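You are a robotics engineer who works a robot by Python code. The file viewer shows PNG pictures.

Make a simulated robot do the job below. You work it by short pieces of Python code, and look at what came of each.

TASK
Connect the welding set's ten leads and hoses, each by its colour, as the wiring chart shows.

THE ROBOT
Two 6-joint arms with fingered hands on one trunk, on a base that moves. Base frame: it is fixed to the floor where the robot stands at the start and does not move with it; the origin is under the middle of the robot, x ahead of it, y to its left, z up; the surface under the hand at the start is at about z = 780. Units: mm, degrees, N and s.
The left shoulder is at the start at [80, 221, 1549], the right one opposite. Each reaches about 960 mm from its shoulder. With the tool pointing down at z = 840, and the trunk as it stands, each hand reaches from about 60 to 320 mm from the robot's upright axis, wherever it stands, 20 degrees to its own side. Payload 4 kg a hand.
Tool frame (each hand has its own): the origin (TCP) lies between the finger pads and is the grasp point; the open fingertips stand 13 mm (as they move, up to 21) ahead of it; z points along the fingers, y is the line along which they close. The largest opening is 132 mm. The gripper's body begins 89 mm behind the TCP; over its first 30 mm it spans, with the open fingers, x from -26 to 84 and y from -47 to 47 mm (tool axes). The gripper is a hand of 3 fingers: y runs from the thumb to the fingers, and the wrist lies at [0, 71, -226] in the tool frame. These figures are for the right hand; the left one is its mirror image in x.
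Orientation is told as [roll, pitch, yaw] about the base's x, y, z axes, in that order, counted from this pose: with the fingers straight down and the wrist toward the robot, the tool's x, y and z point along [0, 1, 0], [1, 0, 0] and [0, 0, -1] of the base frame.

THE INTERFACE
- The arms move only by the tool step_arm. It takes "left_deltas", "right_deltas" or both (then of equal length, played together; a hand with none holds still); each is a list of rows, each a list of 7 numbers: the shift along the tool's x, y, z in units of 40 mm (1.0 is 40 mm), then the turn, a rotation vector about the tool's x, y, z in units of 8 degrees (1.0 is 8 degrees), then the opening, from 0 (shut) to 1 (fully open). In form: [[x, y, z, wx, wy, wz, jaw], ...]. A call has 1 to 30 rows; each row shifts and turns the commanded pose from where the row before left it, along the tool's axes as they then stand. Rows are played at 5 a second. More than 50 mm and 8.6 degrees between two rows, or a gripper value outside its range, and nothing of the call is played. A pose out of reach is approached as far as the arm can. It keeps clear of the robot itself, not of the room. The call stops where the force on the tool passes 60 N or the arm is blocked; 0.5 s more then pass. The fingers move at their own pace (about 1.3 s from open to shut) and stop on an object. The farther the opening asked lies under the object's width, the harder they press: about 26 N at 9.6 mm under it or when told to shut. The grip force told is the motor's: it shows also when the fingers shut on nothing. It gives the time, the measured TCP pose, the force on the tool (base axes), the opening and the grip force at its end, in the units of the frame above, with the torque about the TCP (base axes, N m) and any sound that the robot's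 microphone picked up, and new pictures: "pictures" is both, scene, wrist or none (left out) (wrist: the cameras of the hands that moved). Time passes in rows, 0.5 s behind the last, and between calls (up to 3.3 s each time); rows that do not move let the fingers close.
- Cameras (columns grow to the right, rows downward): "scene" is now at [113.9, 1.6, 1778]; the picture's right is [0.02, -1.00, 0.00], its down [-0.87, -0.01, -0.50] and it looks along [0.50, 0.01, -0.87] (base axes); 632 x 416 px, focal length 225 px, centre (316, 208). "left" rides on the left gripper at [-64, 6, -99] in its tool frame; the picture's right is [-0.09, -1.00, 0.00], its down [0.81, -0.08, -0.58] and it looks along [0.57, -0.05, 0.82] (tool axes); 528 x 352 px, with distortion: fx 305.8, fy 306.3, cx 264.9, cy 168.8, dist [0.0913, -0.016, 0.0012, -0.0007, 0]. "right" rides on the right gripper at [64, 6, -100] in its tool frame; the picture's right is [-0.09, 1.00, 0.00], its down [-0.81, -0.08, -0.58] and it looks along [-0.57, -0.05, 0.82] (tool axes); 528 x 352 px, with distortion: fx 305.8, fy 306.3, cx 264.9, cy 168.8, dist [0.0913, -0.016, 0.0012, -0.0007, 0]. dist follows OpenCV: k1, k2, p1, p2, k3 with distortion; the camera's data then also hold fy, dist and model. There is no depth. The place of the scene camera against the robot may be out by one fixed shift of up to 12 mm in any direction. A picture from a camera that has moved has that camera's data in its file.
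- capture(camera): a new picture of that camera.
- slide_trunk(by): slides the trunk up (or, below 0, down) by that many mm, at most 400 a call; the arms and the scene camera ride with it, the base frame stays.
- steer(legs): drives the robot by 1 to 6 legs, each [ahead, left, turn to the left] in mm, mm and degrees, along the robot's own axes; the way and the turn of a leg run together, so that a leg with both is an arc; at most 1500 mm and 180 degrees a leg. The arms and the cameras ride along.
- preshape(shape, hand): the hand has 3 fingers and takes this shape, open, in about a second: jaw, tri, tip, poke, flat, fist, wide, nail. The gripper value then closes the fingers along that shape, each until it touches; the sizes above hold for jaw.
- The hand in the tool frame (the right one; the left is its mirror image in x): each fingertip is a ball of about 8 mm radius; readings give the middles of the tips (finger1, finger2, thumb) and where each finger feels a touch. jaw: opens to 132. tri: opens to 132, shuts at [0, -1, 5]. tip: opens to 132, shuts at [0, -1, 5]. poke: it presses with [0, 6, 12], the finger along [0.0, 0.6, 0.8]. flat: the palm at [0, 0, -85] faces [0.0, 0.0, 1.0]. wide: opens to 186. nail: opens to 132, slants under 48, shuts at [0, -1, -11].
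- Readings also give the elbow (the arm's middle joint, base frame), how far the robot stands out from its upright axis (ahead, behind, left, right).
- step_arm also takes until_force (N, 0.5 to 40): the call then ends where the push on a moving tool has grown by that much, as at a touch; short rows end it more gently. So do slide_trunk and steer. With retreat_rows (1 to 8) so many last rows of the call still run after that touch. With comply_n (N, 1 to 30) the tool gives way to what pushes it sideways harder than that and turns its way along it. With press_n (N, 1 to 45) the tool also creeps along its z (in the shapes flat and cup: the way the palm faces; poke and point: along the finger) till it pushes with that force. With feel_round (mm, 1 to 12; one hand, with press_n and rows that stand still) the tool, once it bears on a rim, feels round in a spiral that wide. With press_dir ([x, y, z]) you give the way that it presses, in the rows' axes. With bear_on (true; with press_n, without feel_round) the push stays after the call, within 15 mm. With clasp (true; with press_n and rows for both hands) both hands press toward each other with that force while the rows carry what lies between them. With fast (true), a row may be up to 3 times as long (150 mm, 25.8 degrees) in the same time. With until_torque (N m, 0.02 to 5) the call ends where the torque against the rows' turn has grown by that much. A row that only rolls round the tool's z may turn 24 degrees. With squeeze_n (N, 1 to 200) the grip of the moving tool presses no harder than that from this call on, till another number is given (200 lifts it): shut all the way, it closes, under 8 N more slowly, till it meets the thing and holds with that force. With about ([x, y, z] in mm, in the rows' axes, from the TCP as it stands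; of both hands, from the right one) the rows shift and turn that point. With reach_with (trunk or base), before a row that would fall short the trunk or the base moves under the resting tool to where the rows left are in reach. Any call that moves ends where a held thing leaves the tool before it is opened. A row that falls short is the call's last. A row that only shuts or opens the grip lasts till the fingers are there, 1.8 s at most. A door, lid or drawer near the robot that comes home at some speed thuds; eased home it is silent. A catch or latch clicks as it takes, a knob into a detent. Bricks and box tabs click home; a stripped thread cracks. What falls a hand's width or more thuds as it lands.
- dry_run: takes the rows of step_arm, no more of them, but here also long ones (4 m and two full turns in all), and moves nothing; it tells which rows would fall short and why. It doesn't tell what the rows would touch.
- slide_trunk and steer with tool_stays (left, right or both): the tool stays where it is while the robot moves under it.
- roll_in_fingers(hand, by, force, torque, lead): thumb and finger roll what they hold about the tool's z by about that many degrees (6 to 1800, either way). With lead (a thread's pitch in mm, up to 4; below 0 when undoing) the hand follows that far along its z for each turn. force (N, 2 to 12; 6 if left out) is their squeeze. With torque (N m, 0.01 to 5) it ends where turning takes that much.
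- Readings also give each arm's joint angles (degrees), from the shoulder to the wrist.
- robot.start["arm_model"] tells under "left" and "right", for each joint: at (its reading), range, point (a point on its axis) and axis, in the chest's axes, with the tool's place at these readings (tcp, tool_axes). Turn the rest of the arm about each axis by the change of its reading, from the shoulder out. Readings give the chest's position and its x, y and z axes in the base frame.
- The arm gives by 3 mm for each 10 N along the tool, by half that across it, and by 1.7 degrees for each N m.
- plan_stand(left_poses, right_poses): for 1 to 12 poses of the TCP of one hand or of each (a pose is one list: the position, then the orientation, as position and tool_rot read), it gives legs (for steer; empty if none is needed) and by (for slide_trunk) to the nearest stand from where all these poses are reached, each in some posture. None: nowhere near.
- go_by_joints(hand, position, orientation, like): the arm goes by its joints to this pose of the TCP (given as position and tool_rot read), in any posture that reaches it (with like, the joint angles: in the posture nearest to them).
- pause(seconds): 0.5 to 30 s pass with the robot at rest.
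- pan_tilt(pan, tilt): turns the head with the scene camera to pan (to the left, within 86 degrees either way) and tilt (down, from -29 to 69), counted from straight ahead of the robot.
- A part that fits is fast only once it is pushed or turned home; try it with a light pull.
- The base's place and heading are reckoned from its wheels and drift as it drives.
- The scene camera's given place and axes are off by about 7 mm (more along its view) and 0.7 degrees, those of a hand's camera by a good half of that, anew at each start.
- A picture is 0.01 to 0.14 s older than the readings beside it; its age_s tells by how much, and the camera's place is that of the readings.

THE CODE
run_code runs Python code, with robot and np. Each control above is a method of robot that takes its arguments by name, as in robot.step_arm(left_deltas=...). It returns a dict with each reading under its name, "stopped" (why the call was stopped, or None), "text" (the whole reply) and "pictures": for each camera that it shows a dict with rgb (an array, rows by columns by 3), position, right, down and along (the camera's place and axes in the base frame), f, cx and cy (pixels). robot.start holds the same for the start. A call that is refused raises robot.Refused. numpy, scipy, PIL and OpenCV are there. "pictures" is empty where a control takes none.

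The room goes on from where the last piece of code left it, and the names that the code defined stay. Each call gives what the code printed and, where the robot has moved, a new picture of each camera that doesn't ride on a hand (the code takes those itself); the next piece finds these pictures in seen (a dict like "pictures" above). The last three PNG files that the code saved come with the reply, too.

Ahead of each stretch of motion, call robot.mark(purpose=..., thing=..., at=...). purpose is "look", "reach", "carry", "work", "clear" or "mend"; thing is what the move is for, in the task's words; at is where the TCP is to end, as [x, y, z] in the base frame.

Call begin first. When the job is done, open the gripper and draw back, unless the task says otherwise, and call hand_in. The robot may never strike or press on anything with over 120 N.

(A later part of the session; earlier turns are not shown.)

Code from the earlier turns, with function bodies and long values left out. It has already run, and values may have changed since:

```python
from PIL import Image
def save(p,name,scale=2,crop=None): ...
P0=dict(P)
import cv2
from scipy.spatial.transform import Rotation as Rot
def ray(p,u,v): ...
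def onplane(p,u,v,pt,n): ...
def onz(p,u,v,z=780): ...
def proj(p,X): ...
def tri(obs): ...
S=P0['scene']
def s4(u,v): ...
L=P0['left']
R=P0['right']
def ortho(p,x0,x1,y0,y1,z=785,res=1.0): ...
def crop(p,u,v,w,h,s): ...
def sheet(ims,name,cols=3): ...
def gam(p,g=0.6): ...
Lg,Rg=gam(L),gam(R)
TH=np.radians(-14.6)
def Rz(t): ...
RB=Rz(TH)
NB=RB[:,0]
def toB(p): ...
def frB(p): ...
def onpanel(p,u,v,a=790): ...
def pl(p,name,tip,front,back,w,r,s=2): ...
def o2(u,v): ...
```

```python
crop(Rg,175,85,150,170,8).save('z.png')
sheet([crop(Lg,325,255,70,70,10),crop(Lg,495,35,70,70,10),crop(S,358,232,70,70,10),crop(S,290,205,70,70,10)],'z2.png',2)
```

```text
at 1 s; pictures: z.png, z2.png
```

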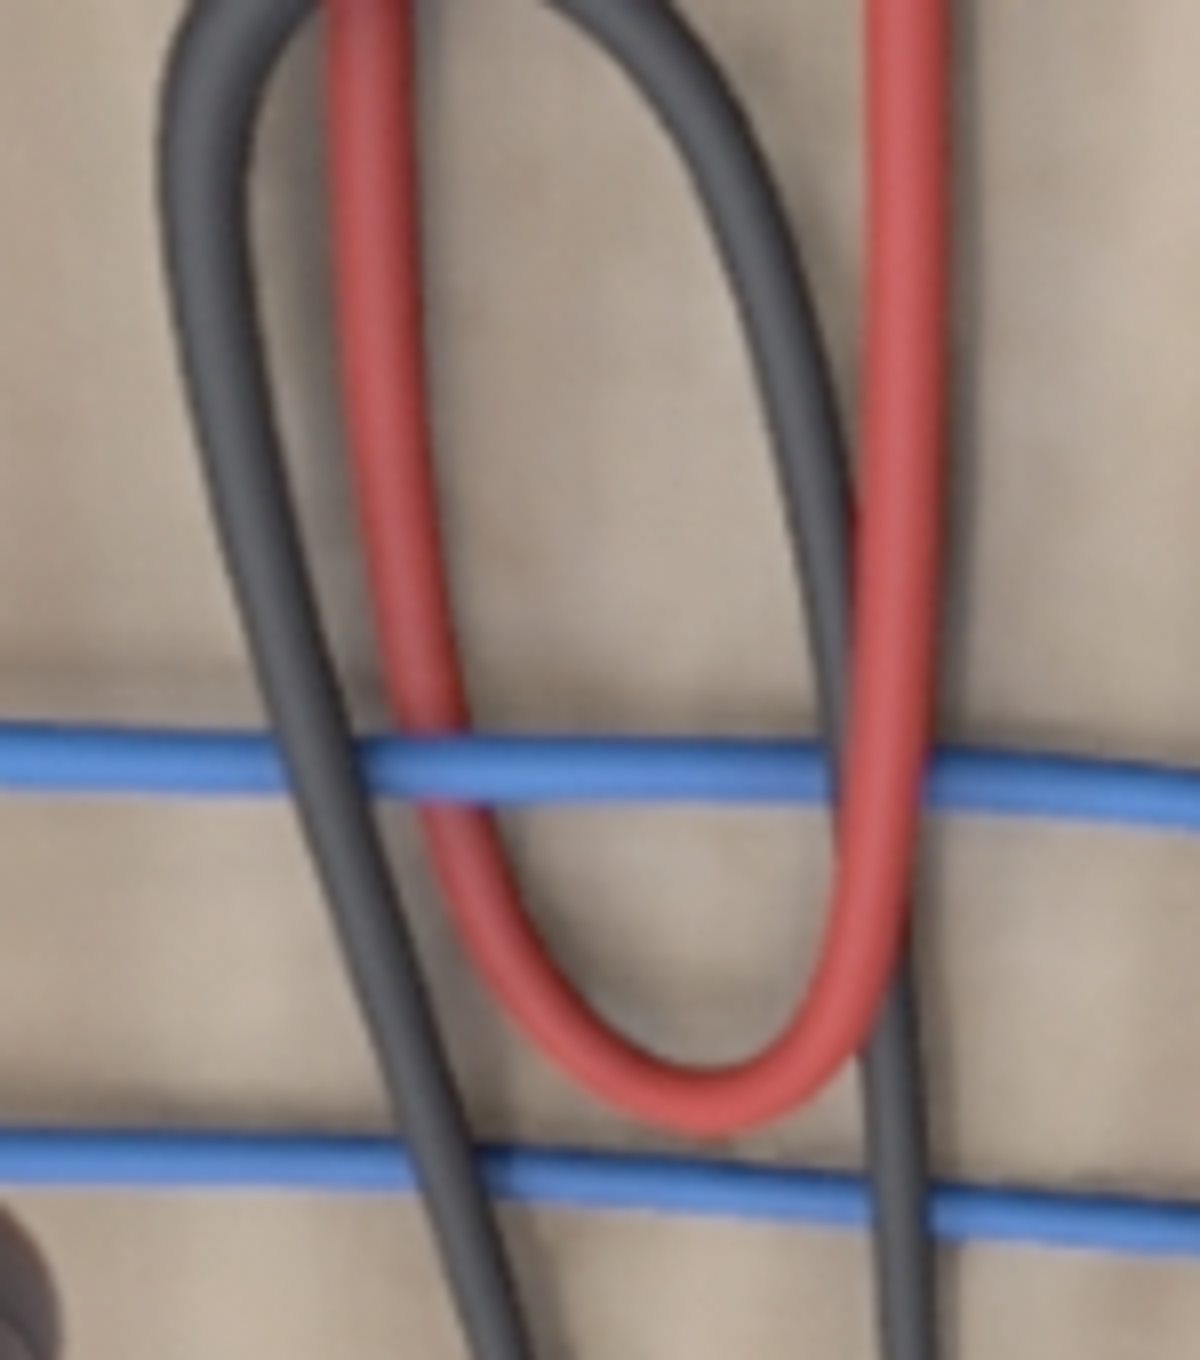

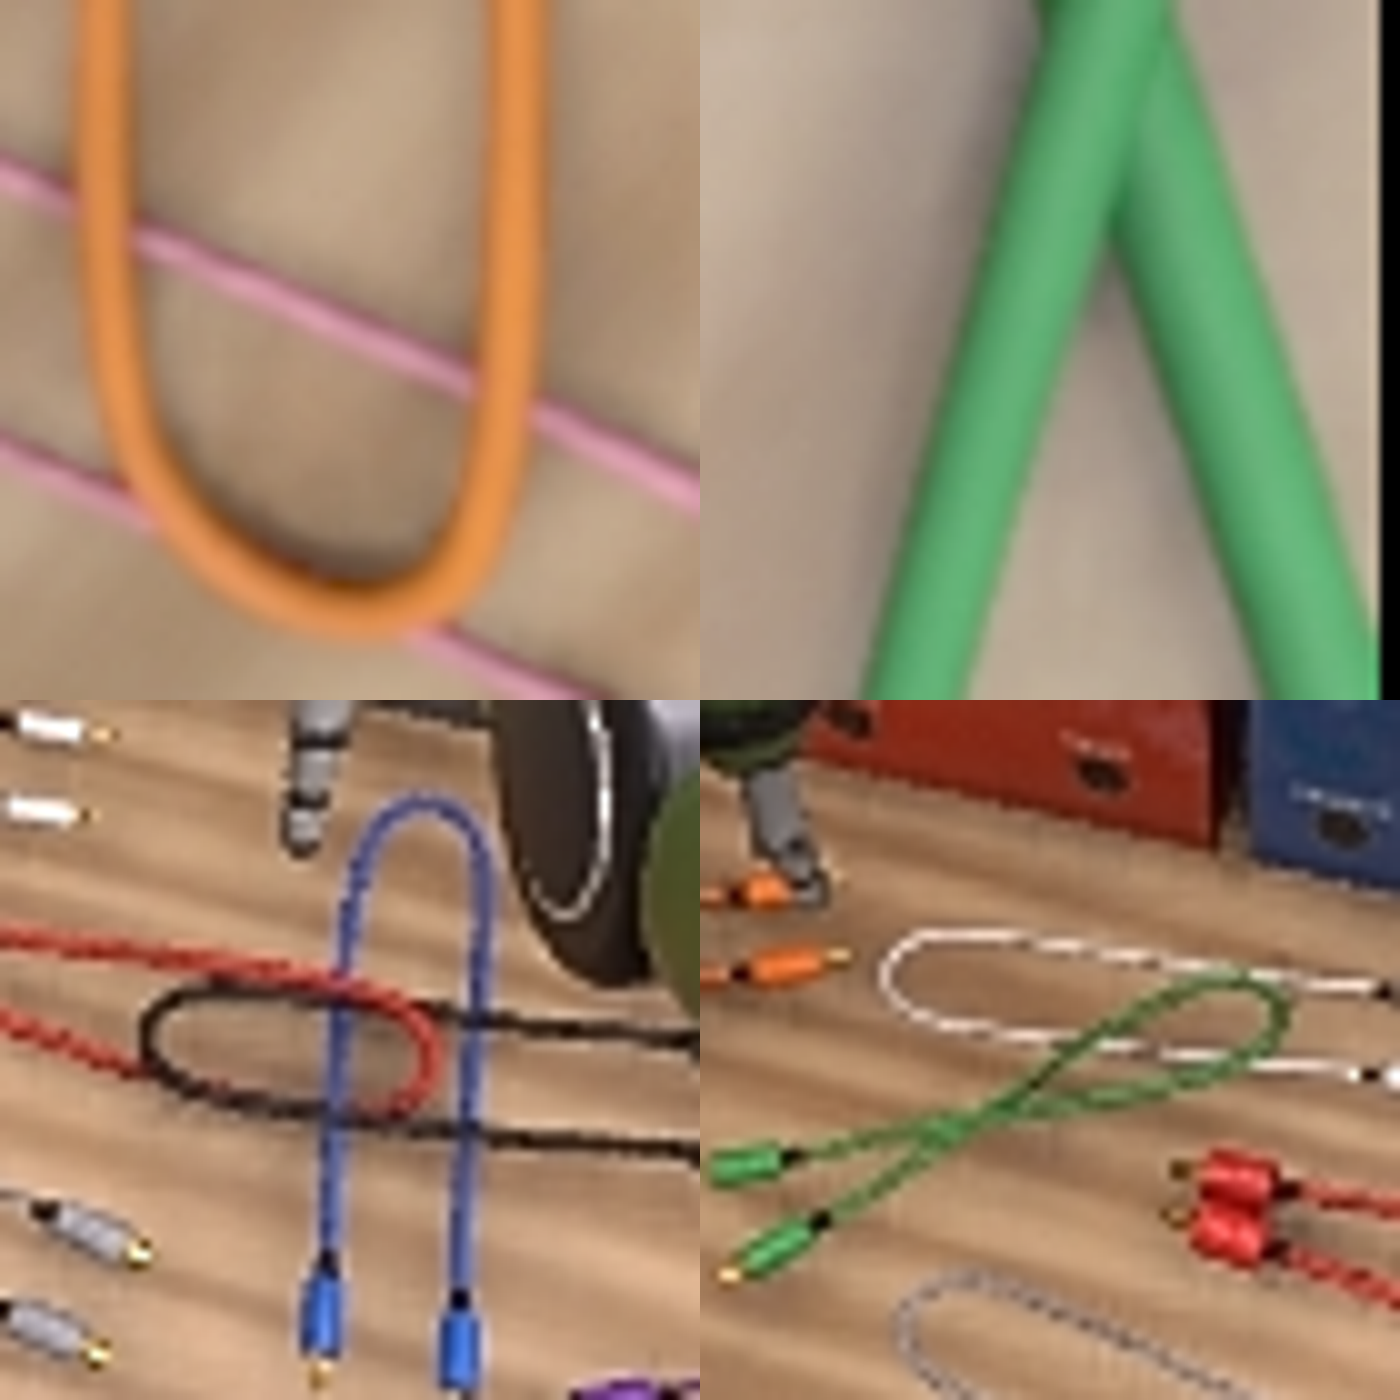

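```python
from scipy.optimize import least_squares
AM=robot.start['arm_model']
R0=np.array([[0,1,0],[1,0,0],[0,0,-1.]]).T
def rpy2R(r): return Rot.from_euler('xyz',r,degrees=True).as_matrix()@R0
def R2rpy(Rm): return Rot.from_matrix(Rm@R0.T).as_euler('xyz',degrees=True)
IDX=[0,1,3,4,5,6]
def rod(a,t):
    K=np.array([[0,-a[2],a[1]],[a[2],0,-a[0]],[-a[1],a[0],0]]); return np.eye(3)+np.sin(t)*K+(1-np.cos(t))*K@K
MD={h:dict(at=np.array(AM[h]['at'])[IDX],lo=np.array(AM[h]['range'])[IDX,0],hi=np.array(AM[h]['range'])[IDX,1],pt=np.array(AM[h]['point'])[IDX],ax=np.array([np.array(a)/np.linalg.norm(a) for a in np.array(AM[h]['axis'])[IDX]]),tcp=np.array(AM[h]['tcp']),R=Rot.from_matrix(np.array(AM[h]['tool_axes']).T).as_matrix()) for h in AM}
def fk(h,q,full=False):
    m=MD[h];Rm=np.eye(3);t=np.zeros(3);pts=[];axs=[]
    for i in range(6):
        pts.append(Rm@m['pt'][i]+t);axs.append(Rm@m['ax'][i])
        Ri=rod(m['ax'][i],np.radians(q[i]-m['at'][i]))
        t=t+Rm@(m['pt'][i]-Ri@m['pt'][i]);Rm=Rm@Ri
    p=Rm@m['tcp']+t;Rt=Rm@m['R']
    return (p,Rt,np.array(pts),np.array(axs)) if full else (p,Rt)
def ik(h,p,Rt,q0,it=40):
    q=np.array(q0,float)
    for k in range(it):
        pc,Rc,pts,axs=fk(h,q,True)
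        e=np.r_[p-pc,200*Rot.from_matrix(Rt@Rc.T).as_rotvec()]
        if np.linalg.norm(e)<0.05: break
        J=np.vstack([np.cross(axs,pc-pts).T,200*axs.T])
        dq=np.degrees(J.T@np.linalg.solve(J@J.T+25*np.eye(6),e))
        s=np.abs(dq).max()
        q+=dq*min(1,25/s)
    return q,np.linalg.norm(e)
def margin(h,q): return np.minimum(q-MD[h]['lo'],MD[h]['hi']-q).min()
def Rplug(h,psi,th):
    psi,th=np.radians(psi),np.radians(th)
    f=np.array([np.cos(psi),np.sin(psi),0]);up=np.array([0,0,1.])
    z=f*np.sin(th)-up*np.cos(th);x=f*np.cos(th)+up*np.sin(th)
    if h=='right': x=-x
    return np.stack([x,np.cross(z,x),z],1)
def solve(h,p,Rt):
    best=[]
    for j5,j7 in [(0,0),(60,90),(-60,-90),(60,-90),(-60,90),(0,160),(0,-160)]:
        q,e=ik(h,p,Rt,[0,30,60,j5,-70,j7])
        q=(q+180)%360-180
        if e<0.5 and q[2]>0 and q[4]<0: return q
    return None
def test(h,pB,psi,th,base,cz):
    q=solve(h,np.array(pB,float)-[base[0],base[1],cz],Rplug(h,psi,th))
    return q
for h in ['left','right']:
    q=np.array(robot.start[h+'_joint angles'])[IDX]; print(fk(h,q)[0])
for cz in [1250,1350,1450]:
  for db in [-300,-150,0,150,300]:
    print(cz,db,'ins',test('right',[768,-221+db,828],0,13,(90,0),cz),'hi',test('right',[768,-221+db,1056],0,13,(90,0),cz),'gr',test('right',[575,-221+db,792],-83,13,(90,0),cz),'back',test('right',[480,-221+db,792],180,13,(90,0),cz))
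```

```text
[ 720.5  220.7 -525.4]
[ 631.7 -143.3 -559. ]
1250 -300 ins [  22.5   38.    69.7  -32.4  -81.  -110.4] hi [  22.5   54.4   79.8  -33.  -103.4 -124.6] gr [  26.9   25.8   84.2  -42.5 -131.8  -52.2] back [  45.4   24.1   86.9   33.8 -144.    71.3]
1250 -150 ins [   8.1   31.3   81.2  -37.8  -92.7 -102.2] hi [   8.1   49.6   90.5  -42.1 -114.  -120.2] gr [  10.8   18.4   95.4  -38.6 -144.5  -39. ] back [  31.1   10.5  106.6   46.  -140.2   94. ]
1250 0 ins [  -7.3   31.2   81.5  -42.4 -102.   -91.2] hi [  -7.3   49.4   90.7  -50.4 -121.2 -112.6] gr [  -7.1   17.7   96.5  -22.4 -153.4  -11.7] back [  10.9    2.6  116.4   49.6 -128.2  112.7]
1250 150 ins [ -21.8   37.4   70.7  -43.9 -108.   -77.8] hi [ -21.8   54.    80.6  -54.3 -125.6 -100.2] gr [ -23.8   23.7   87.4    2.8 -153.    23.5] back [ -12.3    2.9  116.1   46.3 -113.1  128.4]
1250 300 ins [ -33.9   52.7   42.4  -40.9 -106.4  -59.5] hi [ -33.8   64.8   57.   -50.4 -125.4  -80.7] gr [ -37.2   36.4   66.5   16.8 -142.6   44.6] back [-32.1  11.1 105.8  40.3 -99.5 140.1]
1350 -300 ins [  22.5   36.7   55.2  -34.8  -67.8 -101.4] hi [  22.5   45.4   78.6  -32.1  -94.8 -119.1] gr [  27.    24.1   70.1  -35.3 -119.5  -40. ] back [  45.4   22.1   73.1   25.3 -130.2   59.8]
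1350 -150 ins [  8.2  28.7  68.6 -38.4 -80.7 -92.8] hi [   8.1   39.9   89.4  -39.5 -105.8 -112.7] gr [  10.9   15.7   82.3  -28.8 -131.3  -25.9] back [  31.1    7.1   93.9   35.6 -127.9   79.3]
1350 0 ins [ -7.3  28.5  68.9 -41.2 -90.7 -81.1] hi [  -7.3   39.7   89.6  -46.2 -114.  -103.5] gr [  -7.1   15.    83.4  -14.9 -138.4   -2.7] back [  10.9   -1.2  103.5   41.9 -116.5   98.5]
1350 150 ins [-21.8  36.   56.4 -41.6 -96.5 -66.9] hi [ -21.8   44.9   79.5  -49.2 -119.3  -90.7] gr [ -23.8   21.7   73.7    1.9 -137.3   22.4] back [ -12.3   -1.   103.2   42.7 -101.1  116.1]
1350 300 ins None hi [ -33.9   57.    55.5  -46.  -119.1  -72.4] gr [ -37.2   37.1   48.5   12.5 -125.9   38.5] back [-32.1   7.8  93.   39.7 -87.1 129.8]
1450 -300 ins [ 22.6  50.1  12.1 -48.2 -45.1 -77.9] hi [  22.5   39.1   72.4  -32.1  -84.3 -112.5] gr [  27.    28.4   46.   -31.1 -102.9  -28.5] back [  45.4   25.8   50.4   20.7 -112.7   51.1]
1450 -150 ins [  8.2  31.8  46.6 -42.  -66.2 -80.1] hi [   8.1   32.8   83.6  -38.   -95.8 -104.6] gr [  10.9   17.9   62.4  -23.6 -115.4  -16.6] back [  31.1    8.1   75.8   30.1 -113.6   68.5]
1450 0 ins [ -7.3  31.5  47.1 -42.7 -76.6 -68.4] hi [  -7.3   32.6   83.9  -43.  -104.9  -94. ] gr [  -7.1   16.9   63.8  -11.5 -121.2    2.5] back [  10.9   -0.6   86.2   37.9 -103.6   87. ]
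1450 150 ins [-21.8  45.7  21.1 -42.6 -77.3 -49.8] hi [ -21.8   38.6   73.4  -44.9 -110.8  -80.7] gr [ -23.8   25.2   51.3    1.4 -118.3   21.8] back [-12.3  -0.4  85.9  41.7 -88.6 104.9]
1450 300 ins None hi [ -33.9   52.8   46.7  -41.9 -109.8  -62.6] gr None back [-32.1   8.9  74.8  41.5 -74.1 118.6]
at 1 s; pictures: none, as the robot has not moved
```

```python
from PIL import ImageDraw
ST=dict(robot.start)
def upd(r):
    for k,v in r.items():
        if k not in('pictures','text'): ST[k]=v
    return r
def pose(h): return np.array(ST[h+'_position'],float),rpy2R(ST[h+'_tool_rot'])
def qnow(h): return np.array(ST[h+'_joint angles'])[IDX]
MOUNT={}
for h,p in (('left',L),('right',R)):
    pp,Rt=pose(h)
    Rc=np.stack([p['right'],p['down'],p['along']],1)
    MOUNT[h]=(Rt.T@(p['position']-pp),Rt.T@Rc)
    print(h,MOUNT[h][0],np.round(MOUNT[h][1],3).tolist())
def drawballs(p,centres,rad=8,s=3,im=None):
    im=im or Image.fromarray(gam(p,0.5)['rgb']).resize((528*s,352*s),Image.BICUBIC)
    d=ImageDraw.Draw(im)
    for c in centres:
        v=c-p['position'];D=np.linalg.norm(v);v/=D
        e1=np.cross(v,[0.3,0.2,1]);e1/=np.linalg.norm(e1);e2=np.cross(v,e1)
        t=np.linspace(0,2*np.pi,40)
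        pts=c+rad*(np.outer(np.cos(t),e1)+np.outer(np.sin(t),e2))
        uv=(proj(p,pts)+.5)*s
        d.line([tuple(x) for x in uv],fill=(0,255,0))
    return im
for h,p in (('left',L),('right',R)):
    pp,Rt=pose(h)
    drawballs(p,[pp+Rt@np.array(t) for t in ST[h+'_fingertips']]).save(h+'.png')
```

```text
left [-64.    5.5 -99.4] [[-0.094, 0.814, 0.573], [-0.996, -0.078, -0.052], [0.002, -0.576, 0.818]]
right [ 65.5   5.9 -99.8] [[-0.092, -0.814, -0.573], [0.996, -0.076, -0.052], [-0.001, -0.575, 0.818]]
at 1 s; pictures: left.png, right.png
```

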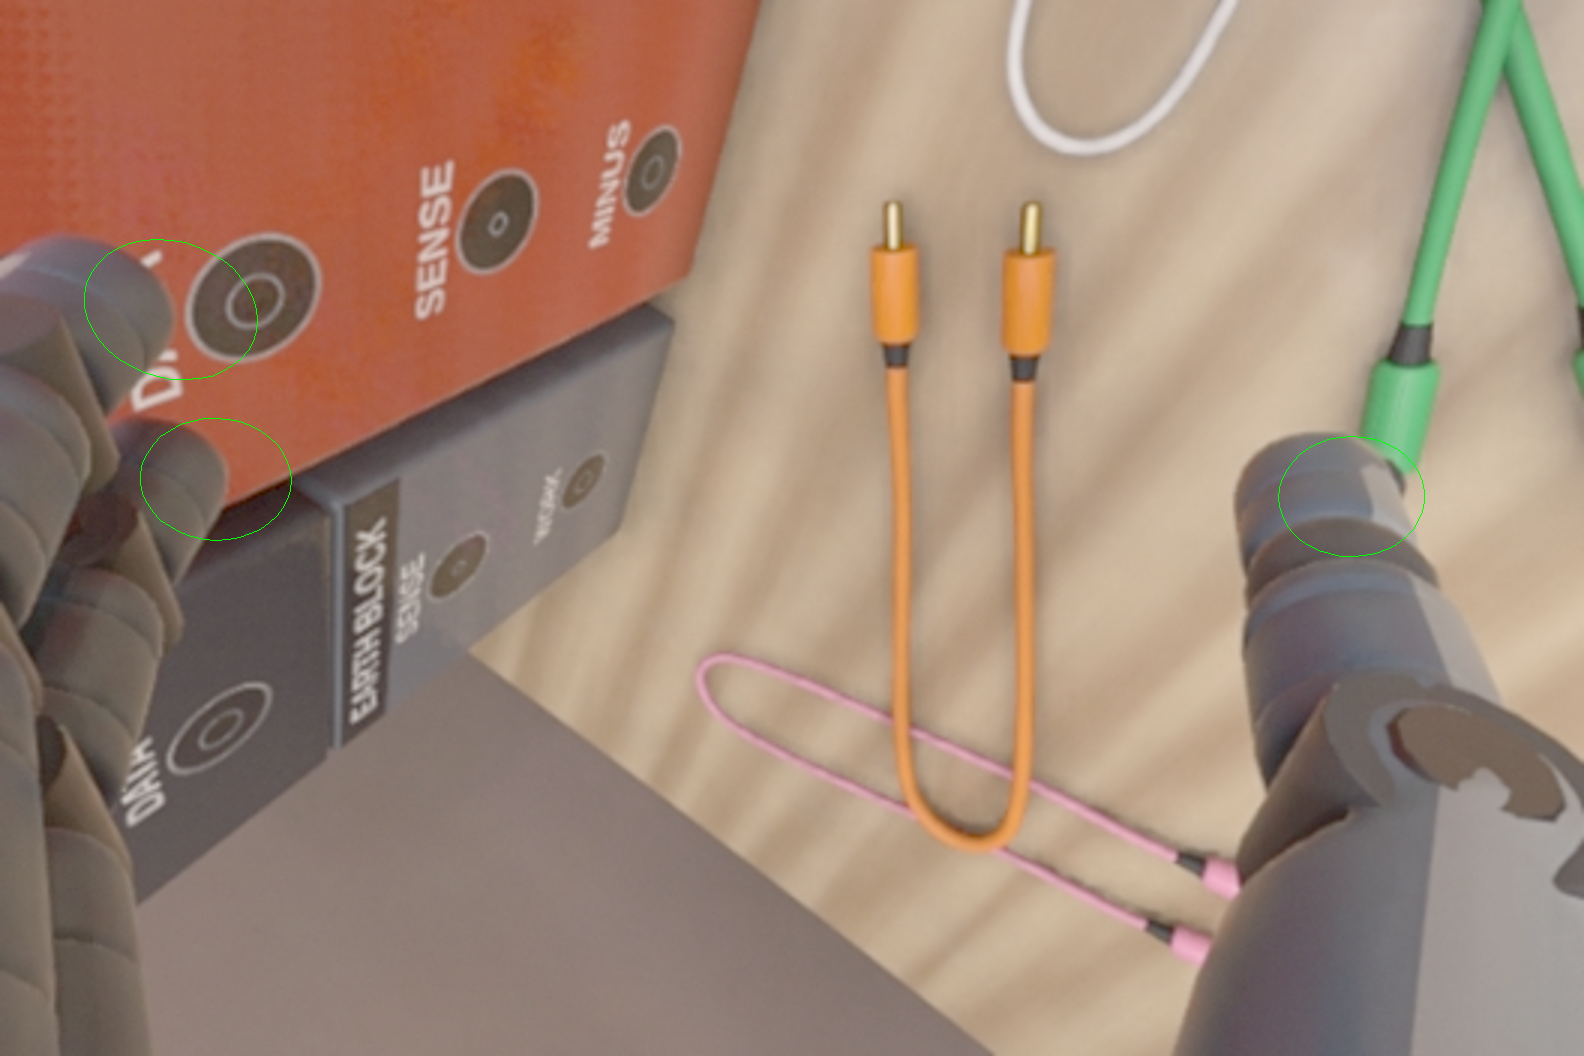

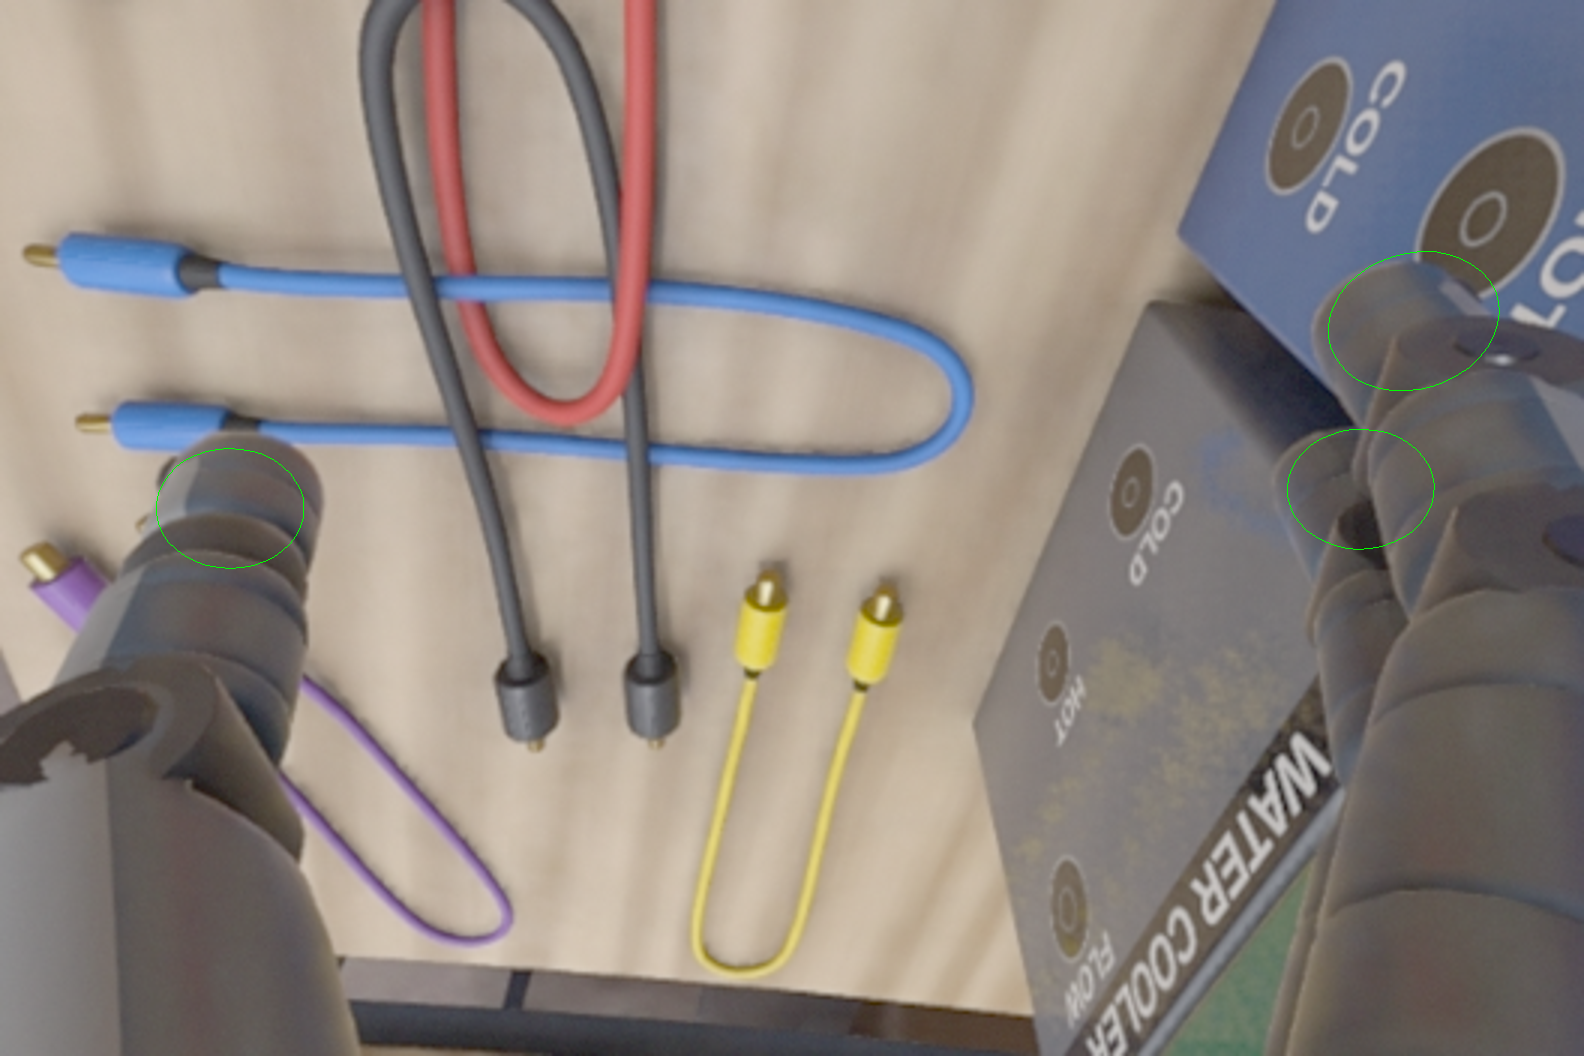

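```python
for a in (1100,1200,1300): print(a,toB(onpanel(S,170,52,a)))
print('table BR',toB(onz(S,*s4(1200,698))))
print('foot R',toB(onz(S,388,312,30)),toB(onz(S,416,321,30)),'foot L',toB(onz(S,226,266,30)))
print('base front',onz(S,316,316,250),onz(S,316,316,150))
TB=np.zeros(3)
def toB(p): return (np.asarray(p,float)-TB)@RB
def frB(p): return np.asarray(p,float)@RB.T+TB
def onpanel(p,u,v,a=790): return onplane(p,u,v,frB([a,0,0]),RB[:,0])
def Rx(t): return np.array([[1,0,0],[0,np.cos(t),-np.sin(t)],[0,np.sin(t),np.cos(t)]])
def Rori(h,psi,th,rho=0):
    return Rz(np.radians(psi))@Rx(np.radians(rho))@Rplug(h,0,th)
def poseB(h):
    p,Rt=pose(h); return toB(p),RB.T@Rt
def ori(h,Rt,near=0):
    # inverse of Rori
    M=Rt@Rplug(h,0,0).T
    psi,rho,mth=Rot.from_matrix(M).as_euler('ZXY',degrees=True)
    psi=(psi-near+180)%360-180+near
    return np.array([psi,-mth,rho])
def chestB():
    C=np.array(ST['chest axes']).T; C=Rot.from_matrix(C).as_matrix()
    return toB(ST['chest position']),RB.T@C
def state(h,near=0):
    p,Rt=poseB(h); return np.r_[p,ori(h,Rt,near),ST[h+'_gripper_width']]
def spline(W,blend=60):
    # W: waypoints [a,b,z,psi,th,rho,jaw_mm]; rounded corners
    W=np.array(W,float)
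    def cost(d): return max(np.linalg.norm(d[:3]),5.6*np.linalg.norm(d[3:6]),0.6*abs(d[6]),1e-6)
    pts=[W[0]]
    for i in range(1,len(W)-1):
        d0,d1=W[i]-W[i-1],W[i+1]-W[i]
        A=W[i]-d0*min(0.5,blend/cost(d0));Bq=W[i]+d1*min(0.5,blend/cost(d1))
        for t in np.linspace(0,1,21): pts.append((1-t)**2*A+2*t*(1-t)*W[i]+t*t*Bq)
    pts.append(W[-1]);pts=np.array(pts)
    s=np.r_[0,np.cumsum([cost(d) for d in np.diff(pts,axis=0)])]
    return pts,s
def sample(pts,s,n):
    t=np.linspace(0,1,n+1)[1:]
    r=min(0.5,2.0/n)
    v=1/(1-r); u=np.where(t<r,v*t*t/(2*r),np.where(t>1-r,1-v*(1-t)**2/(2*r),v*(t-r/2)))
    return np.stack([np.interp(u*s[-1],s,pts[:,k]) for k in range(7)],1)
def nrows(s,step): return max(2,int(np.ceil(s[-1]/step))+2) if s[-1]>2*step else max(2,int(np.ceil(2*s[-1]/step)))
def torows(h,s0,Sx):
    rows=[];p=s0[:3];Rt=Rori(h,*s0[3:6])
    for s in Sx:
        Rn=Rori(h,*s[3:6])
        rows.append([*(Rt.T@(s[:3]-p)/40),*(np.degrees(Rot.from_matrix(Rt.T@Rn).as_rotvec())/8),float(np.clip(s[6]/132,0,1))])
        p,Rt=s[:3],Rn
    return [[float(x) for x in r] for r in rows]
BOX=[(551,692,1075),(272,530,1116),(2,255,1112),(-240,-18,1092)]
def boxdist(P):
    d=1e9
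    for b0,b1,zt in BOX:
        v=np.stack([790-P[:,0],np.maximum(b0-P[:,1],P[:,1]-b1),P[:,2]-zt],1)
        dd=np.linalg.norm(np.maximum(v,0),axis=1)+np.minimum(v.max(1),0)
        d=np.minimum(d,dd)
    return d
def check(h,Sx,q0=None,chest=None,verbose=True):
    cp,C=chest or chestB(); q=qnow(h) if q0 is None else q0;Q=[];E=[];CL=[]
    for s in Sx:
        Rt=Rori(h,*s[3:6])
        q,e=ik(h,C.T@(s[:3]-cp),C.T@Rt,q);Q.append(q);E.append(e)
        pts=fk(h,q,True)[2]@C.T+cp
        sg=1 if h=='right' else -1
        loc=np.array([[0,0,-120],[0,30,-165],[64*sg,6,-105],[0,0,0]])
        Pp=np.vstack([loc@Rt.T+s[:3],pts[4],pts[2],(pts[2]+pts[4])/2])
        CL.append(boxdist(Pp)-np.array([35,40,25,20,55,70,45]))
    Q=np.array(Q);mg=[margin(h,q) for q in Q]
    if verbose: print(h,'rows',len(Sx),'ik err',round(max(E),1),'min margin',round(min(mg),1),'at',int(np.argmin(mg)),Q[int(np.argmin(mg))],'end',Q[-1],'clear',np.min(CL,0))
    return Q,max(E),min(mg)
JAW={'left':132,'right':132}
def plan(step=40,blend=60,**hw):
    sp={};s0={}
    for h,W in hw.items():
        W=np.array(W,float); s0[h]=state(h,near=PSI[h]); s0[h][6]=JAW[h]
        sp[h]=spline(np.vstack([s0[h],W]),blend)
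    n=max(nrows(s,step) for _,s in sp.values())
    Sx={h:sample(*sp[h],n) for h in sp}
    return {h:(Sx[h],torows(h,s0[h],Sx[h])) for h in sp}
PSI={'left':104.6,'right':-75.4}
def brief(r):
    print('stopped:',r['stopped'],'t',r.get('time'))
    for l in r['text'].split('\n'):
        if not any(l.startswith(k) for k in ('left_','right_','time','trunk','robot x','stands','chest','head')): print('  ',l)
def show(h):
    print(h,'state',state(h,PSI[h]),'F',np.array(ST[h+'_ft_force'])@RB,'M',np.round(np.array(ST[h+'_moment'])@RB,2).tolist(),'grip',ST[h+'_finger_force'],'q',qnow(h))
def run(pl_,**kw):
    n=len(next(iter(pl_.values()))[1]);k=int(np.ceil(n/30));m=int(np.ceil(n/k))
    for i in range(0,n,m):
        r=upd(robot.step_arm(**{h+'_deltas':v[1][i:i+m] for h,v in pl_.items()},**kw))
        if r['stopped']: break
    for h,v in pl_.items():
        PSI[h]=state(h,v[0][min(i+m,n)-1][3])[3];JAW[h]=v[0][-1][6]
    brief(r)
    for h in pl_: show(h)
    return r
def go(step=40,blend=60,kw={},minmargin=0.5,**hw):
    pl_=plan(step,blend,**hw)
    for h in pl_:
        Q,e,mg=check(h,pl_[h][0])
        assert e<2 and mg>minmargin,'infeasible'
    return run(pl_,**kw)
def mark(purpose,thing,pB): robot.mark(purpose=purpose,thing=thing,at=[float(x) for x in frB(pB[:3])])
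upd(r:=robot.start)
print(state('left',100),state('right',-75))
cp,C=chestB()
for dz in (0,-40,-80,-120):
    print(dz)
    for z in (792,850,900): check('right',[np.array([575,-238,z,-83,15,-6,50])],chest=(cp+[0,0,dz],C))
print(Rori('right',-83,15,-6)[:,2])
```

```text
1100 [1100.  1055.8 1199.8]
1200 [1200.  1159.4 1141.4]
1300 [1300. 1263. 1083.]
table BR [1079.1 -479.7  780. ]
foot R [ 400.2 -418.9   30. ] [ 394.8 -613.1   30. ] foot L [392.  837.8  30. ]
base front [231.3   3.1 250. ] [239.    3.2 150. ]
[ 649.2  397.  1018.4  104.5   -0.   -28.5  132.1] [655.2  21.5 985.1 -75.4  -0.   -0.1 131.9]
0
right rows 1 ik err 44.6 min margin 13.8 at 0 [  12.    33.3   22.3  -14.  -101.2    3.9] end [  12.    33.3   22.3  -14.  -101.2    3.9] clear [171.8 134.1 186.1 195.  104.3 380.7 249.1]
right rows 1 ik err 0.0 min margin 12.5 at 0 [  11.9   38.4   18.3  -15.  -102.5    3.4] end [  11.9   38.4   18.3  -15.  -102.5    3.4] clear [171.8 134.1 186.1 195.   74.7 366.5 228.2]
right rows 1 ik err 0.0 min margin -5.2 at 0 [  11.9   27.6   47.5  -17.  -120.2   -2. ] end [  11.9   27.6   47.5  -17.  -120.2   -2. ] clear [171.8 134.1 186.1 195.   75.8 402.  255.6]
-40
right rows 1 ik err 11.3 min margin -12.7 at 0 [ 12.   51.1 -10.7 -14.2 -86.1   7.5] end [ 12.   51.1 -10.7 -14.2 -86.1   7.5] clear [171.8 134.1 186.1 195.   93.7 331.6 209.6]
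right rows 1 ik err 0.0 min margin -2.8 at 0 [  11.9   28.6   43.9  -16.6 -117.8   -1.2] end [  11.9   28.6   43.9  -16.6 -117.8   -1.2] clear [171.8 134.1 186.1 195.   74.6 386.8 244.3]
right rows 1 ik err 0.0 min margin -13.4 at 0 [  11.9   24.9   58.8  -18.8 -128.4   -5.2] end [  11.9   24.9   58.8  -18.8 -128.4   -5.2] clear [171.8 134.1 186.1 195.   75.8 404.3 257.4]
-80
right rows 1 ik err 0.0 min margin 2.2 at 0 [  11.9   31.2   36.1  -15.9 -112.8    0.4] end [  11.9   31.2   36.1  -15.9 -112.8    0.4] clear [171.8 134.1 186.1 195.   74.6 367.1 235. ]
right rows 1 ik err 0.0 min margin -11.5 at 0 [  11.9   25.4   56.3  -18.3 -126.5   -4.4] end [  11.9   25.4   56.3  -18.3 -126.5   -4.4] clear [171.8 134.1 186.1 195.   74.7 395.5 251.2]
right rows 1 ik err 0.0 min margin -20.4 at 0 [  11.9   23.6   67.4  -21.  -135.4   -8.6] end [  11.9   23.6   67.4  -21.  -135.4   -8.6] clear [171.8 134.1 186.1 195.   75.8 404.5 257.6]
-120
right rows 1 ik err 0.0 min margin -7.9 at 0 [  11.9   26.5   51.3  -17.5 -122.9   -3. ] end [  11.9   26.5   51.3  -17.5 -122.9   -3. ] clear [171.8 134.1 186.1 195.   74.7 386.1 247.7]
right rows 1 ik err 0.0 min margin -18.7 at 0 [  11.9   23.8   65.5  -20.4 -133.7   -7.7] end [  11.9   23.8   65.5  -20.4 -133.7   -7.7] clear [171.8 134.1 186.1 195.   74.6 401.  255.3]
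right rows 1 ik err 0.0 min margin -26.7 at 0 [  11.9   23.4   74.5  -24.  -141.7  -12.5] end [  11.9   23.4   74.5  -24.  -141.7  -12.5] clear [171.8 134.1 186.1 195.   75.8 403.4 256.8]
[-0.1 -0.3 -1. ]
at 1 s; pictures: none, as the robot has not moved
```

```python
cp,C=chestB()
for P_,th in (((480,300,-430),35),((450,300,-450),25),((420,280,-450),30),((450,300,-480),20)):
    pB=cp+[0,0,-80]+C@np.array(P_)
    print(pB); check('left',[np.r_[pB,14.6,th,0,60]],q0=np.array([0,20,70,40,-90,80.]),chest=(cp+[0,0,-80],C))
for z,rho in ((792,8),(830,8),(860,12),(890,18)): check('right',[np.array([575,-238,z,-83,15,rho,50])],chest=(cp+[0,0,-80],C))
```

```text
[ 392.9  413.  1037.1]
left rows 1 ik err 0.0 min margin 16.4 at 0 [  1.8 -12.6 130.6 -39.2 -83.6 -86.7] end [  1.8 -12.6 130.6 -39.2 -83.6 -86.7] clear [429.1 444.4 479.6 377.1 460.4 741.2 614.2]
[ 363.8  405.4 1017.2]
left rows 1 ik err 0.0 min margin 17.0 at 0 [  1.8 -12.  130.  -39.2 -91.3 -93.2] end [  1.8 -12.  130.  -39.2 -91.3 -93.2] clear [440.3 448.7 498.7 406.2 456.6 737.3 610.3]
[ 339.9  378.5 1017.4]
left rows 1 ik err 0.0 min margin 11.9 at 0 [ -2.8 -20.4 135.1 -41.4 -87.6 -84.7] end [ -2.8 -20.4 135.1 -41.4 -87.6 -84.7] clear [473.2 484.3 528.1 430.1 495.1 791.1 657.8]
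[363.7 405.4 987.2]
left rows 1 ik err 0.0 min margin 22.4 at 0 [  1.7 -10.4 124.6 -39.4 -92.3 -93.9] end [  1.7 -10.4 124.6 -39.4 -92.3 -93.9] clear [431.  434.  492.7 406.3 435.2 727.4 596. ]
right rows 1 ik err 0.0 min margin 4.9 at 0 [  12.4   17.1   61.6  -15.  -110.1    0.3] end [  12.4   17.1   61.6  -15.  -110.1    0.3] clear [199.8 172.7 206.7 195.  127.7 441.3 301.6]
right rows 1 ik err 0.0 min margin -2.1 at 0 [  12.4   15.4   70.6  -15.8 -117.1   -1.8] end [  12.4   15.4   70.6  -15.8 -117.1   -1.8] clear [199.8 172.7 206.7 195.  127.7 451.6 306.8]
right rows 1 ik err 0.0 min margin -4.6 at 0 [  12.6   12.    80.5  -15.9 -119.6   -2.8] end [  12.6   12.    80.5  -15.9 -119.6   -2.8] clear [207.7 184.  212.5 195.  143.4 471.9 325.1]
right rows 1 ik err 0.0 min margin -4.9 at 0 [  12.9    8.2   90.7  -15.6 -119.9   -3.1] end [  12.9    8.2   90.7  -15.6 -119.9   -3.1] clear [219.3 200.8 221.2 195.  168.8 496.  349.5]
at 1 s; pictures: none, as the robot has not moved
```

```python
for dz in (0,-15,-30):
  print(dz)
  for z,rho in ((792,8),(830,8),(860,10),(890,14)): check('right',[np.array([575,-238,z,-83,15,rho,50])],chest=(cp+[0,0,dz],C))
```

```text
0
right rows 1 ik err 0.0 min margin 25.6 at 0 [ 12.4  27.5  29.8 -14.  -89.4   5.7] end [ 12.4  27.5  29.8 -14.  -89.4   5.7] clear [199.8 172.7 206.7 195.  127.7 402.  273.2]
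right rows 1 ik err 0.0 min margin 13.9 at 0 [  12.4   20.7   48.7  -14.3 -101.1    2.8] end [  12.4   20.7   48.7  -14.3 -101.1    2.8] clear [199.8 172.7 206.7 195.  127.7 433.7 293.5]
right rows 1 ik err 0.0 min margin 8.3 at 0 [  12.5   16.3   60.9  -14.6 -106.7    1.2] end [  12.5   16.3   60.9  -14.6 -106.7    1.2] clear [203.8 178.3 209.6 195.  135.5 456.6 311.7]
right rows 1 ik err 0.0 min margin 5.3 at 0 [  12.7   11.9   72.5  -14.6 -109.7    0.1] end [  12.7   11.9   72.5  -14.6 -109.7    0.1] clear [211.6 189.6 215.4 195.  153.  481.6 334.7]
-15
right rows 1 ik err 0.0 min margin 20.1 at 0 [ 12.4  24.   39.  -14.1 -94.9   4.4] end [ 12.4  24.   39.  -14.1 -94.9   4.4] clear [199.8 172.7 206.7 195.  127.7 413.8 281.9]
right rows 1 ik err 0.0 min margin 10.5 at 0 [  12.4   19.1   53.8  -14.5 -104.5    1.9] end [  12.4   19.1   53.8  -14.5 -104.5    1.9] clear [199.8 172.7 206.7 195.  127.7 438.3 297. ]
right rows 1 ik err 0.0 min margin 5.4 at 0 [  12.5   15.4   64.8  -14.8 -109.6    0.4] end [  12.5   15.4   64.8  -14.8 -109.6    0.4] clear [203.8 178.3 209.6 195.  135.5 458.7 313.3]
right rows 1 ik err 0.0 min margin 2.7 at 0 [  12.7   11.4   75.7  -14.8 -112.3   -0.6] end [  12.7   11.4   75.7  -14.8 -112.3   -0.6] clear [211.6 189.6 215.4 195.  153.  481.9 335. ]
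-30
right rows 1 ik err 0.0 min margin 15.9 at 0 [ 12.4  21.7  45.7 -14.2 -99.1   3.3] end [ 12.4  21.7  45.7 -14.2 -99.1   3.3] clear [199.8 172.7 206.7 195.  127.7 422.2 288.2]
right rows 1 ik err 0.0 min margin 7.3 at 0 [  12.4   17.9   58.3  -14.7 -107.7    1. ] end [  12.4   17.9   58.3  -14.7 -107.7    1. ] clear [199.8 172.7 206.7 195.  127.7 442.2 299.9]
right rows 1 ik err 0.0 min margin 2.6 at 0 [  12.5   14.7   68.4  -15.1 -112.4   -0.4] end [  12.5   14.7   68.4  -15.1 -112.4   -0.4] clear [203.8 178.3 209.6 195.  135.5 460.4 314.5]
right rows 1 ik err 0.0 min margin 0.1 at 0 [  12.7   11.    78.7  -15.1 -114.9   -1.4] end [  12.7   11.    78.7  -15.1 -114.9   -1.4] clear [211.6 189.6 215.4 195.  153.  482.  335. ]
at 1 s; pictures: none, as the robot has not moved
```

```python
HIST=[]
def keep(r,tag=''):
    out={}
    for c,p in r['pictures'].items():
        if c in('left','right'):
            p=dict(p);p['hand']=c;p['tool']=pose(c);p['tips']=np.array(ST[c+'_fingertips'])
        p['tag']=tag;p['RB']=RB.copy();p['TB']=TB.copy();p['base']=list(ST['robot x, y, heading'])
        HIST.append(p);out[c]=p
    return out
for h,p in (('left',L),('right',R)):
    p['hand']=h;p['tool']=pose(h);p['tips']=np.array(ST[h+'_fingertips']);p['tag']='start';HIST.append(p)
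mark('reach','black lead',[575,-238,792])
r=go(right=[[575,-228,862,-83,15,10,46]],left=[[400,413,1050,14.6,28,0,46]],minmargin=-2,kw=dict(pictures='wrist'))
V=keep(r,'pre black1')
print(ST['right_fingertips'],ST['left_fingertips'],ST['chest position'])
save(gam(V['right'],.7),'r.png',2.5);save(gam(V['left'],.7),'l.png',2.5)
```

```text
right rows 16 ik err 0.0 min margin -4.2 at 4 [  -2.7   35.2   46.6   -0.4 -119.2    6.5] end [  11.3   16.2   61.3  -14.  -107.3    2.3] clear [101.5  73.4 121.6 116.2  62.8 367.8 226.6]
Traceback (most recent call last):
  File "code12", line 14, in <module>
    r=go(right=[[575,-228,862,-83,15,10,46]],left=[[400,413,1050,14.6,28,0,46]],minmargin=-2,kw=dict(pictures='wrist'))
  File "code9", line 102, in go
    assert e<2 and mg>minmargin,'infeasible'
           ^^^^^^^^^^^^^^^^^^^^
AssertionError: infeasible
at 1 s; pictures: none, as the robot has not moved
```

```python
r=go(right=[[650,-20,968,-77,3,7,118],[575,-228,862,-83,15,10,46]],left=[[400,413,1050,14.6,28,0,46]],minmargin=-1.5,kw=dict(pictures='wrist'))
V=keep(r,'pre black1')
print(ST['right_fingertips'],ST['left_fingertips'],ST['chest position'])
save(gam(V['right'],.7),'r.png',2.5);save(gam(V['left'],.7),'l.png',2.5)
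```

```text
right rows 16 ik err 0.0 min margin -3.3 at 3 [  -3.8   34.4   50.3    0.3 -118.3    7.4] end [  11.3   16.2   61.3  -14.  -107.3    2.3] clear [102.   74.5 121.9 115.4  65.1 368.3 227.4]
Traceback (most recent call last):
  File "code13", line 2, in <module>
    r=go(right=[[650,-20,968,-77,3,7,118],[575,-228,862,-83,15,10,46]],left=[[400,413,1050,14.6,28,0,46]],minmargin=-1.5,kw=dict(pictures='wrist'))
  File "code9", line 102, in go
    assert e<2 and mg>minmargin,'infeasible'
           ^^^^^^^^^^^^^^^^^^^^
AssertionError: infeasible
at 1 s; pictures: none, as the robot has not moved
```

```python
def relief(h,Sx,q0=None,chest=None,want=3,maxb=40):
    # add a smooth extra lean mid-path where the wrist needs it
    n=len(Sx);t=np.arange(1,n+1)/n
    best=None
    cands=sorted([(dr,dt) for dr in (0,5,-5,10,-10,16,-16,24,-24,34,-34) for dt in (0,8,-8,16,-16,28,-28)],key=lambda c:np.hypot(*c))
    for dr,dt in cands:
        if np.hypot(dr,dt)>maxb: continue
        w=np.sin(np.pi*t)
        S2=Sx.copy();S2[:,5]+=dr*w;S2[:,4]+=dt*w
        Q,e,mg=check(h,S2,q0,chest,verbose=False)
        mgs=np.array([margin(h,q) for q in Q]); m0=margin(h,qnow(h) if q0 is None else q0)
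        need=np.minimum(want,np.minimum(m0-0.3+0.5*np.arange(n),mgs[-1]-0.1+0.5*np.arange(n)[::-1]))
        sc=(mgs-need).min()-10*max(0,e-1)
        if best is None or sc>best[0]: best=(sc,S2,dr,dt)
        if sc>=0: break
    if best[2] or best[3]: print('relief',h,best[2:],round(best[0],1))
    return best[1]
def plan(step=40,blend=60,**hw):
    sp={};s0={}
    for h,W in hw.items():
        W=np.array(W,float); s0[h]=state(h,near=PSI[h]); s0[h][6]=JAW[h]
        sp[h]=spline(np.vstack([s0[h],W]),blend)
    n=max(nrows(s,step) for _,s in sp.values())
    while True:
        Sx={h:relief(h,sample(*sp[h],n)) for h in sp}
        out={h:(Sx[h],torows(h,s0[h],Sx[h])) for h in sp}
        ok=all(np.linalg.norm(np.array(v[1])[:,:3],axis=1).max()<1.22 and np.linalg.norm(np.array(v[1])[:,3:6],axis=1).max()<1.06 for v in out.values())
        if ok: return out
        n+=max(1,n//8)
r=go(right=[[575,-228,862,-83,15,10,46]],left=[[400,413,1050,14.6,28,0,46]],minmargin=-1.5,kw=dict(pictures='wrist'))
V=keep(r,'pre black1')
print(ST['right_fingertips'],ST['left_fingertips'],ST['chest position'])
save(gam(V['right'],.7),'r.png',2.5);save(gam(V['left'],.7),'l.png',2.5)
```

```text
relief right (-5, 0) 0.1
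relief left (-5, 8) 0.8
right rows 16 ik err 0.3 min margin -39.1 at 15 [ 11.3  63.1 -37.1 -15.9 -57.3  15.3] end [ 11.3  63.1 -37.1 -15.9 -57.3  15.3] clear [ 99.5  70.7 119.9 116.2  51.7 369.6 227.6]
Traceback (most recent call last):
  File "code14", line 31, in <module>
    r=go(right=[[575,-228,862,-83,15,10,46]],left=[[400,413,1050,14.6,28,0,46]],minmargin=-1.5,kw=dict(pictures='wrist'))
  File "code9", line 102, in go
    assert e<2 and mg>minmargin,'infeasible'
           ^^^^^^^^^^^^^^^^^^^^
AssertionError: infeasible
at 1 s; pictures: none, as the robot has not moved
```

```python
for h in MD: MD[h]['lo']=MD[h]['lo'].astype(float); MD[h]['lo'][2]=15
def relief(h,Sx,q0=None,chest=None,want=3,maxb=40):
    n=len(Sx);t=np.arange(1,n+1)/n
    best=None
    cands=sorted([(dr,dt) for dr in (0,5,-5,10,-10,16,-16,24,-24,34,-34) for dt in (0,8,-8,16,-16,28,-28)],key=lambda c:np.hypot(*c))
    m0=margin(h,qnow(h) if q0 is None else q0)
    for dr,dt in cands:
        if np.hypot(dr,dt)>maxb: continue
        w=np.sin(np.pi*t)
        S2=Sx.copy();S2[:,5]+=dr*w;S2[:,4]+=dt*w
        Q,e,mg=check(h,S2,q0,chest,verbose=False)
        mgs=np.array([margin(h,q) for q in Q])
        need=np.minimum(want,np.minimum(m0-0.3+0.5*np.arange(n),max(mgs[-1],0)-0.1+0.5*np.arange(n)[::-1]))
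        sc=(mgs-need).min()-10*max(0,e-1)
        if best is None or sc>best[0]: best=(sc,S2,dr,dt)
        if sc>=0: break
    if best[2] or best[3]: print('relief',h,best[2:],round(best[0],1))
    return best[1]
pl_=plan(right=[[575,-228,862,-83,15,10,46]],left=[[400,413,1050,14.6,28,0,46]])
for h in pl_: print(check(h,pl_[h][0])[0])
print(robot.dry_run(right_deltas=pl_['right'][1],left_deltas=pl_['left'][1])['text'])
```

```text
relief right (0, 28) -0.4
relief left (-5, 8) 0.8
right rows 16 ik err 0.0 min margin 1.1 at 3 [ -11.    45.3   26.4  -10.  -113.9   20.9] end [  11.3   16.2   61.3  -14.  -107.3    2.3] clear [104.3  76.9 124.  116.2  65.6 369.9 230.5]
[[  -8.6   53.9   16.3    1.3 -110.5   10.8]
 [  -9.7   50.6   21.2   -2.6 -112.6   14.5]
 [ -10.5   47.5   25.    -6.5 -113.8   17.8]
 [ -11.    45.3   26.4  -10.  -113.9   20.9]
 [ -11.1   43.5   27.   -12.9 -113.5   23.6]
 [ -11.    41.6   27.8  -15.3 -113.    25.8]
 [ -10.4   39.4   29.4  -17.3 -112.7   27.2]
 [  -9.5   36.7   32.2  -18.8 -112.6   27.7]
 [  -8.2   33.7   35.9  -19.9 -112.6   27.2]
 [  -6.5   30.5   40.2  -20.5 -112.4   25.8]
 [  -4.3   27.3   44.7  -20.7 -112.    23.5]
 [  -1.7   24.2   49.2  -20.4 -111.2   20.4]
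 [   1.3   21.3   53.3  -19.6 -110.1   16.7]
 [   4.8   18.8   56.8  -18.4 -108.7   12.3]
 [   8.4   17.    59.5  -16.6 -107.6    7.4]
 [  11.3   16.2   61.3  -14.  -107.3    2.3]]
left rows 16 ik err 0.0 min margin 3.8 at 4 [  -2.    24.4   77.2  -18.1 -111.2  -21.1] end [  1.3 -10.4 119.4 -39.8 -82.4 -85.2] clear [166.1 165.7 148.5 125.2 177.4 475.  339.2]
[[  -0.6   36.4   56.8   -1.9 -104.1   -0.2]
 [  -1.    33.9   61.2   -5.2 -106.4   -3.7]
 [  -1.3   30.8   66.7   -9.5 -108.8   -9.1]
 [  -1.7   27.7   72.   -13.8 -110.4  -14.9]
 [  -2.    24.4   77.2  -18.1 -111.2  -21.1]
 [  -2.2   21.1   82.3  -22.2 -111.2  -27.5]
 [  -2.4   17.8   87.2  -26.  -110.4  -34. ]
 [  -2.4   14.4   92.   -29.3 -108.9  -40.6]
 [  -2.3   10.9   96.5  -32.3 -106.8  -47.1]
 [  -2.1    7.4  100.9  -34.7 -104.   -53.6]
 [  -1.7    3.9  105.1  -36.6 -100.6  -60. ]
 [  -1.2    0.3  109.1  -38.   -96.6  -66.2]
 [  -0.5   -3.4  112.9  -38.8  -92.   -72.3]
 [   0.6   -7.3  116.5  -39.1  -86.7  -78.3]
 [   1.4  -10.   119.   -39.2  -82.7  -83. ]
 [   1.3  -10.4  119.4  -39.8  -82.4  -85.2]]
every row is in reach
left fingertips at the last pose, as now bent (base frame): [[481.0, 225.0, 1040.0], [502.0, 225.0, 1051.0], [491.0, 374.0, 1046.0]]
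right fingertips at the last pose, as now bent (base frame): [[572.0, -364.0, 869.0], [567.0, -387.0, 875.0], [424.0, -356.0, 847.0]]
at 1 s; pictures: scene
```

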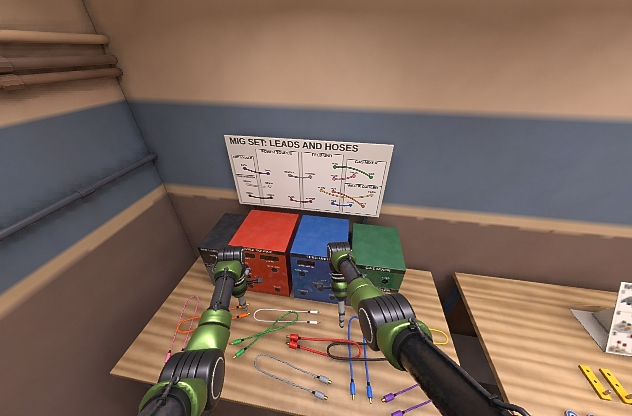

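```python
robot.mark(purpose="look",thing="leads on the bench",at=[639.5,-144.4,985.1])
r=upd(robot.pan_tilt(pan=-14,tilt=56))
pl_=plan(right=[[650,-40,925,-77,8,4,110],[575,-228,862,-83,15,10,46]],left=[[400,413,1050,14.6,28,0,46]])
ok=True
for h in pl_:
    Q,e,mg=check(h,pl_[h][0]); ok&=(e<2 and mg>-1.5)
if ok:
    mark('reach','black lead',[575,-238,792])
    r=run(pl_,pictures='wrist')
    V=keep(r,'pre black1')
    print(ST['right_fingertips'],ST['left_fingertips'],ST['chest position'])
    save(gam(V['right'],.7),'r.png',2.5);save(gam(V['left'],.7),'l.png',2.5)
```

```text
relief left (-5, 8) 0.8
right rows 16 ik err 0.0 min margin 3.1 at 8 [   0.9   28.7   48.9   -7.  -111.9    7. ] end [  11.3   16.2   61.3  -14.  -107.3    2.3] clear [100.5  72.1 120.7 115.2  49.3 367.8 224.5]
left rows 16 ik err 0.0 min margin 3.8 at 4 [  -2.    24.3   77.3  -18.  -111.2  -21. ] end [  1.3 -10.4 119.4 -39.8 -82.4 -85.2] clear [166.7 166.3 149.  125.8 177.9 475.6 339.8]
stopped: None t 7.3
   left joints allow a turn about the tool's z of: [70.0, -50.0]
   right joints allow a turn about the tool's z of: [170.0, -170.0]
right state [ 571.6 -227.7  864.3  -83.    14.9   10.    44.7] F [-0.7 -0.6 -0.2] M [-0.0, -0.03, 0.03] grip 0.0 q [  11.3   15.2   63.3  -14.  -108.2    2. ]
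left state [ 399.8  412.9 1049.5   14.8   28.1   -0.1   45.6] F [-1.2  0.3 -0.5] M [-0.01, 0.03, 0.01] grip 0.1 q [  1.5 -11.  120.1 -39.7 -82.2 -85. ]
[[11.7, 30.6, 5.6], [-12.2, 31.1, 6.4], [-0.5, -31.9, 3.6]] [[-12.8, 30.8, 5.3], [11.5, 30.3, 4.9], [0.1, -33.0, 4.2]] [3.4, -0.1, 1549.1]
at 7 s; pictures: scene, r.png, l.png
```

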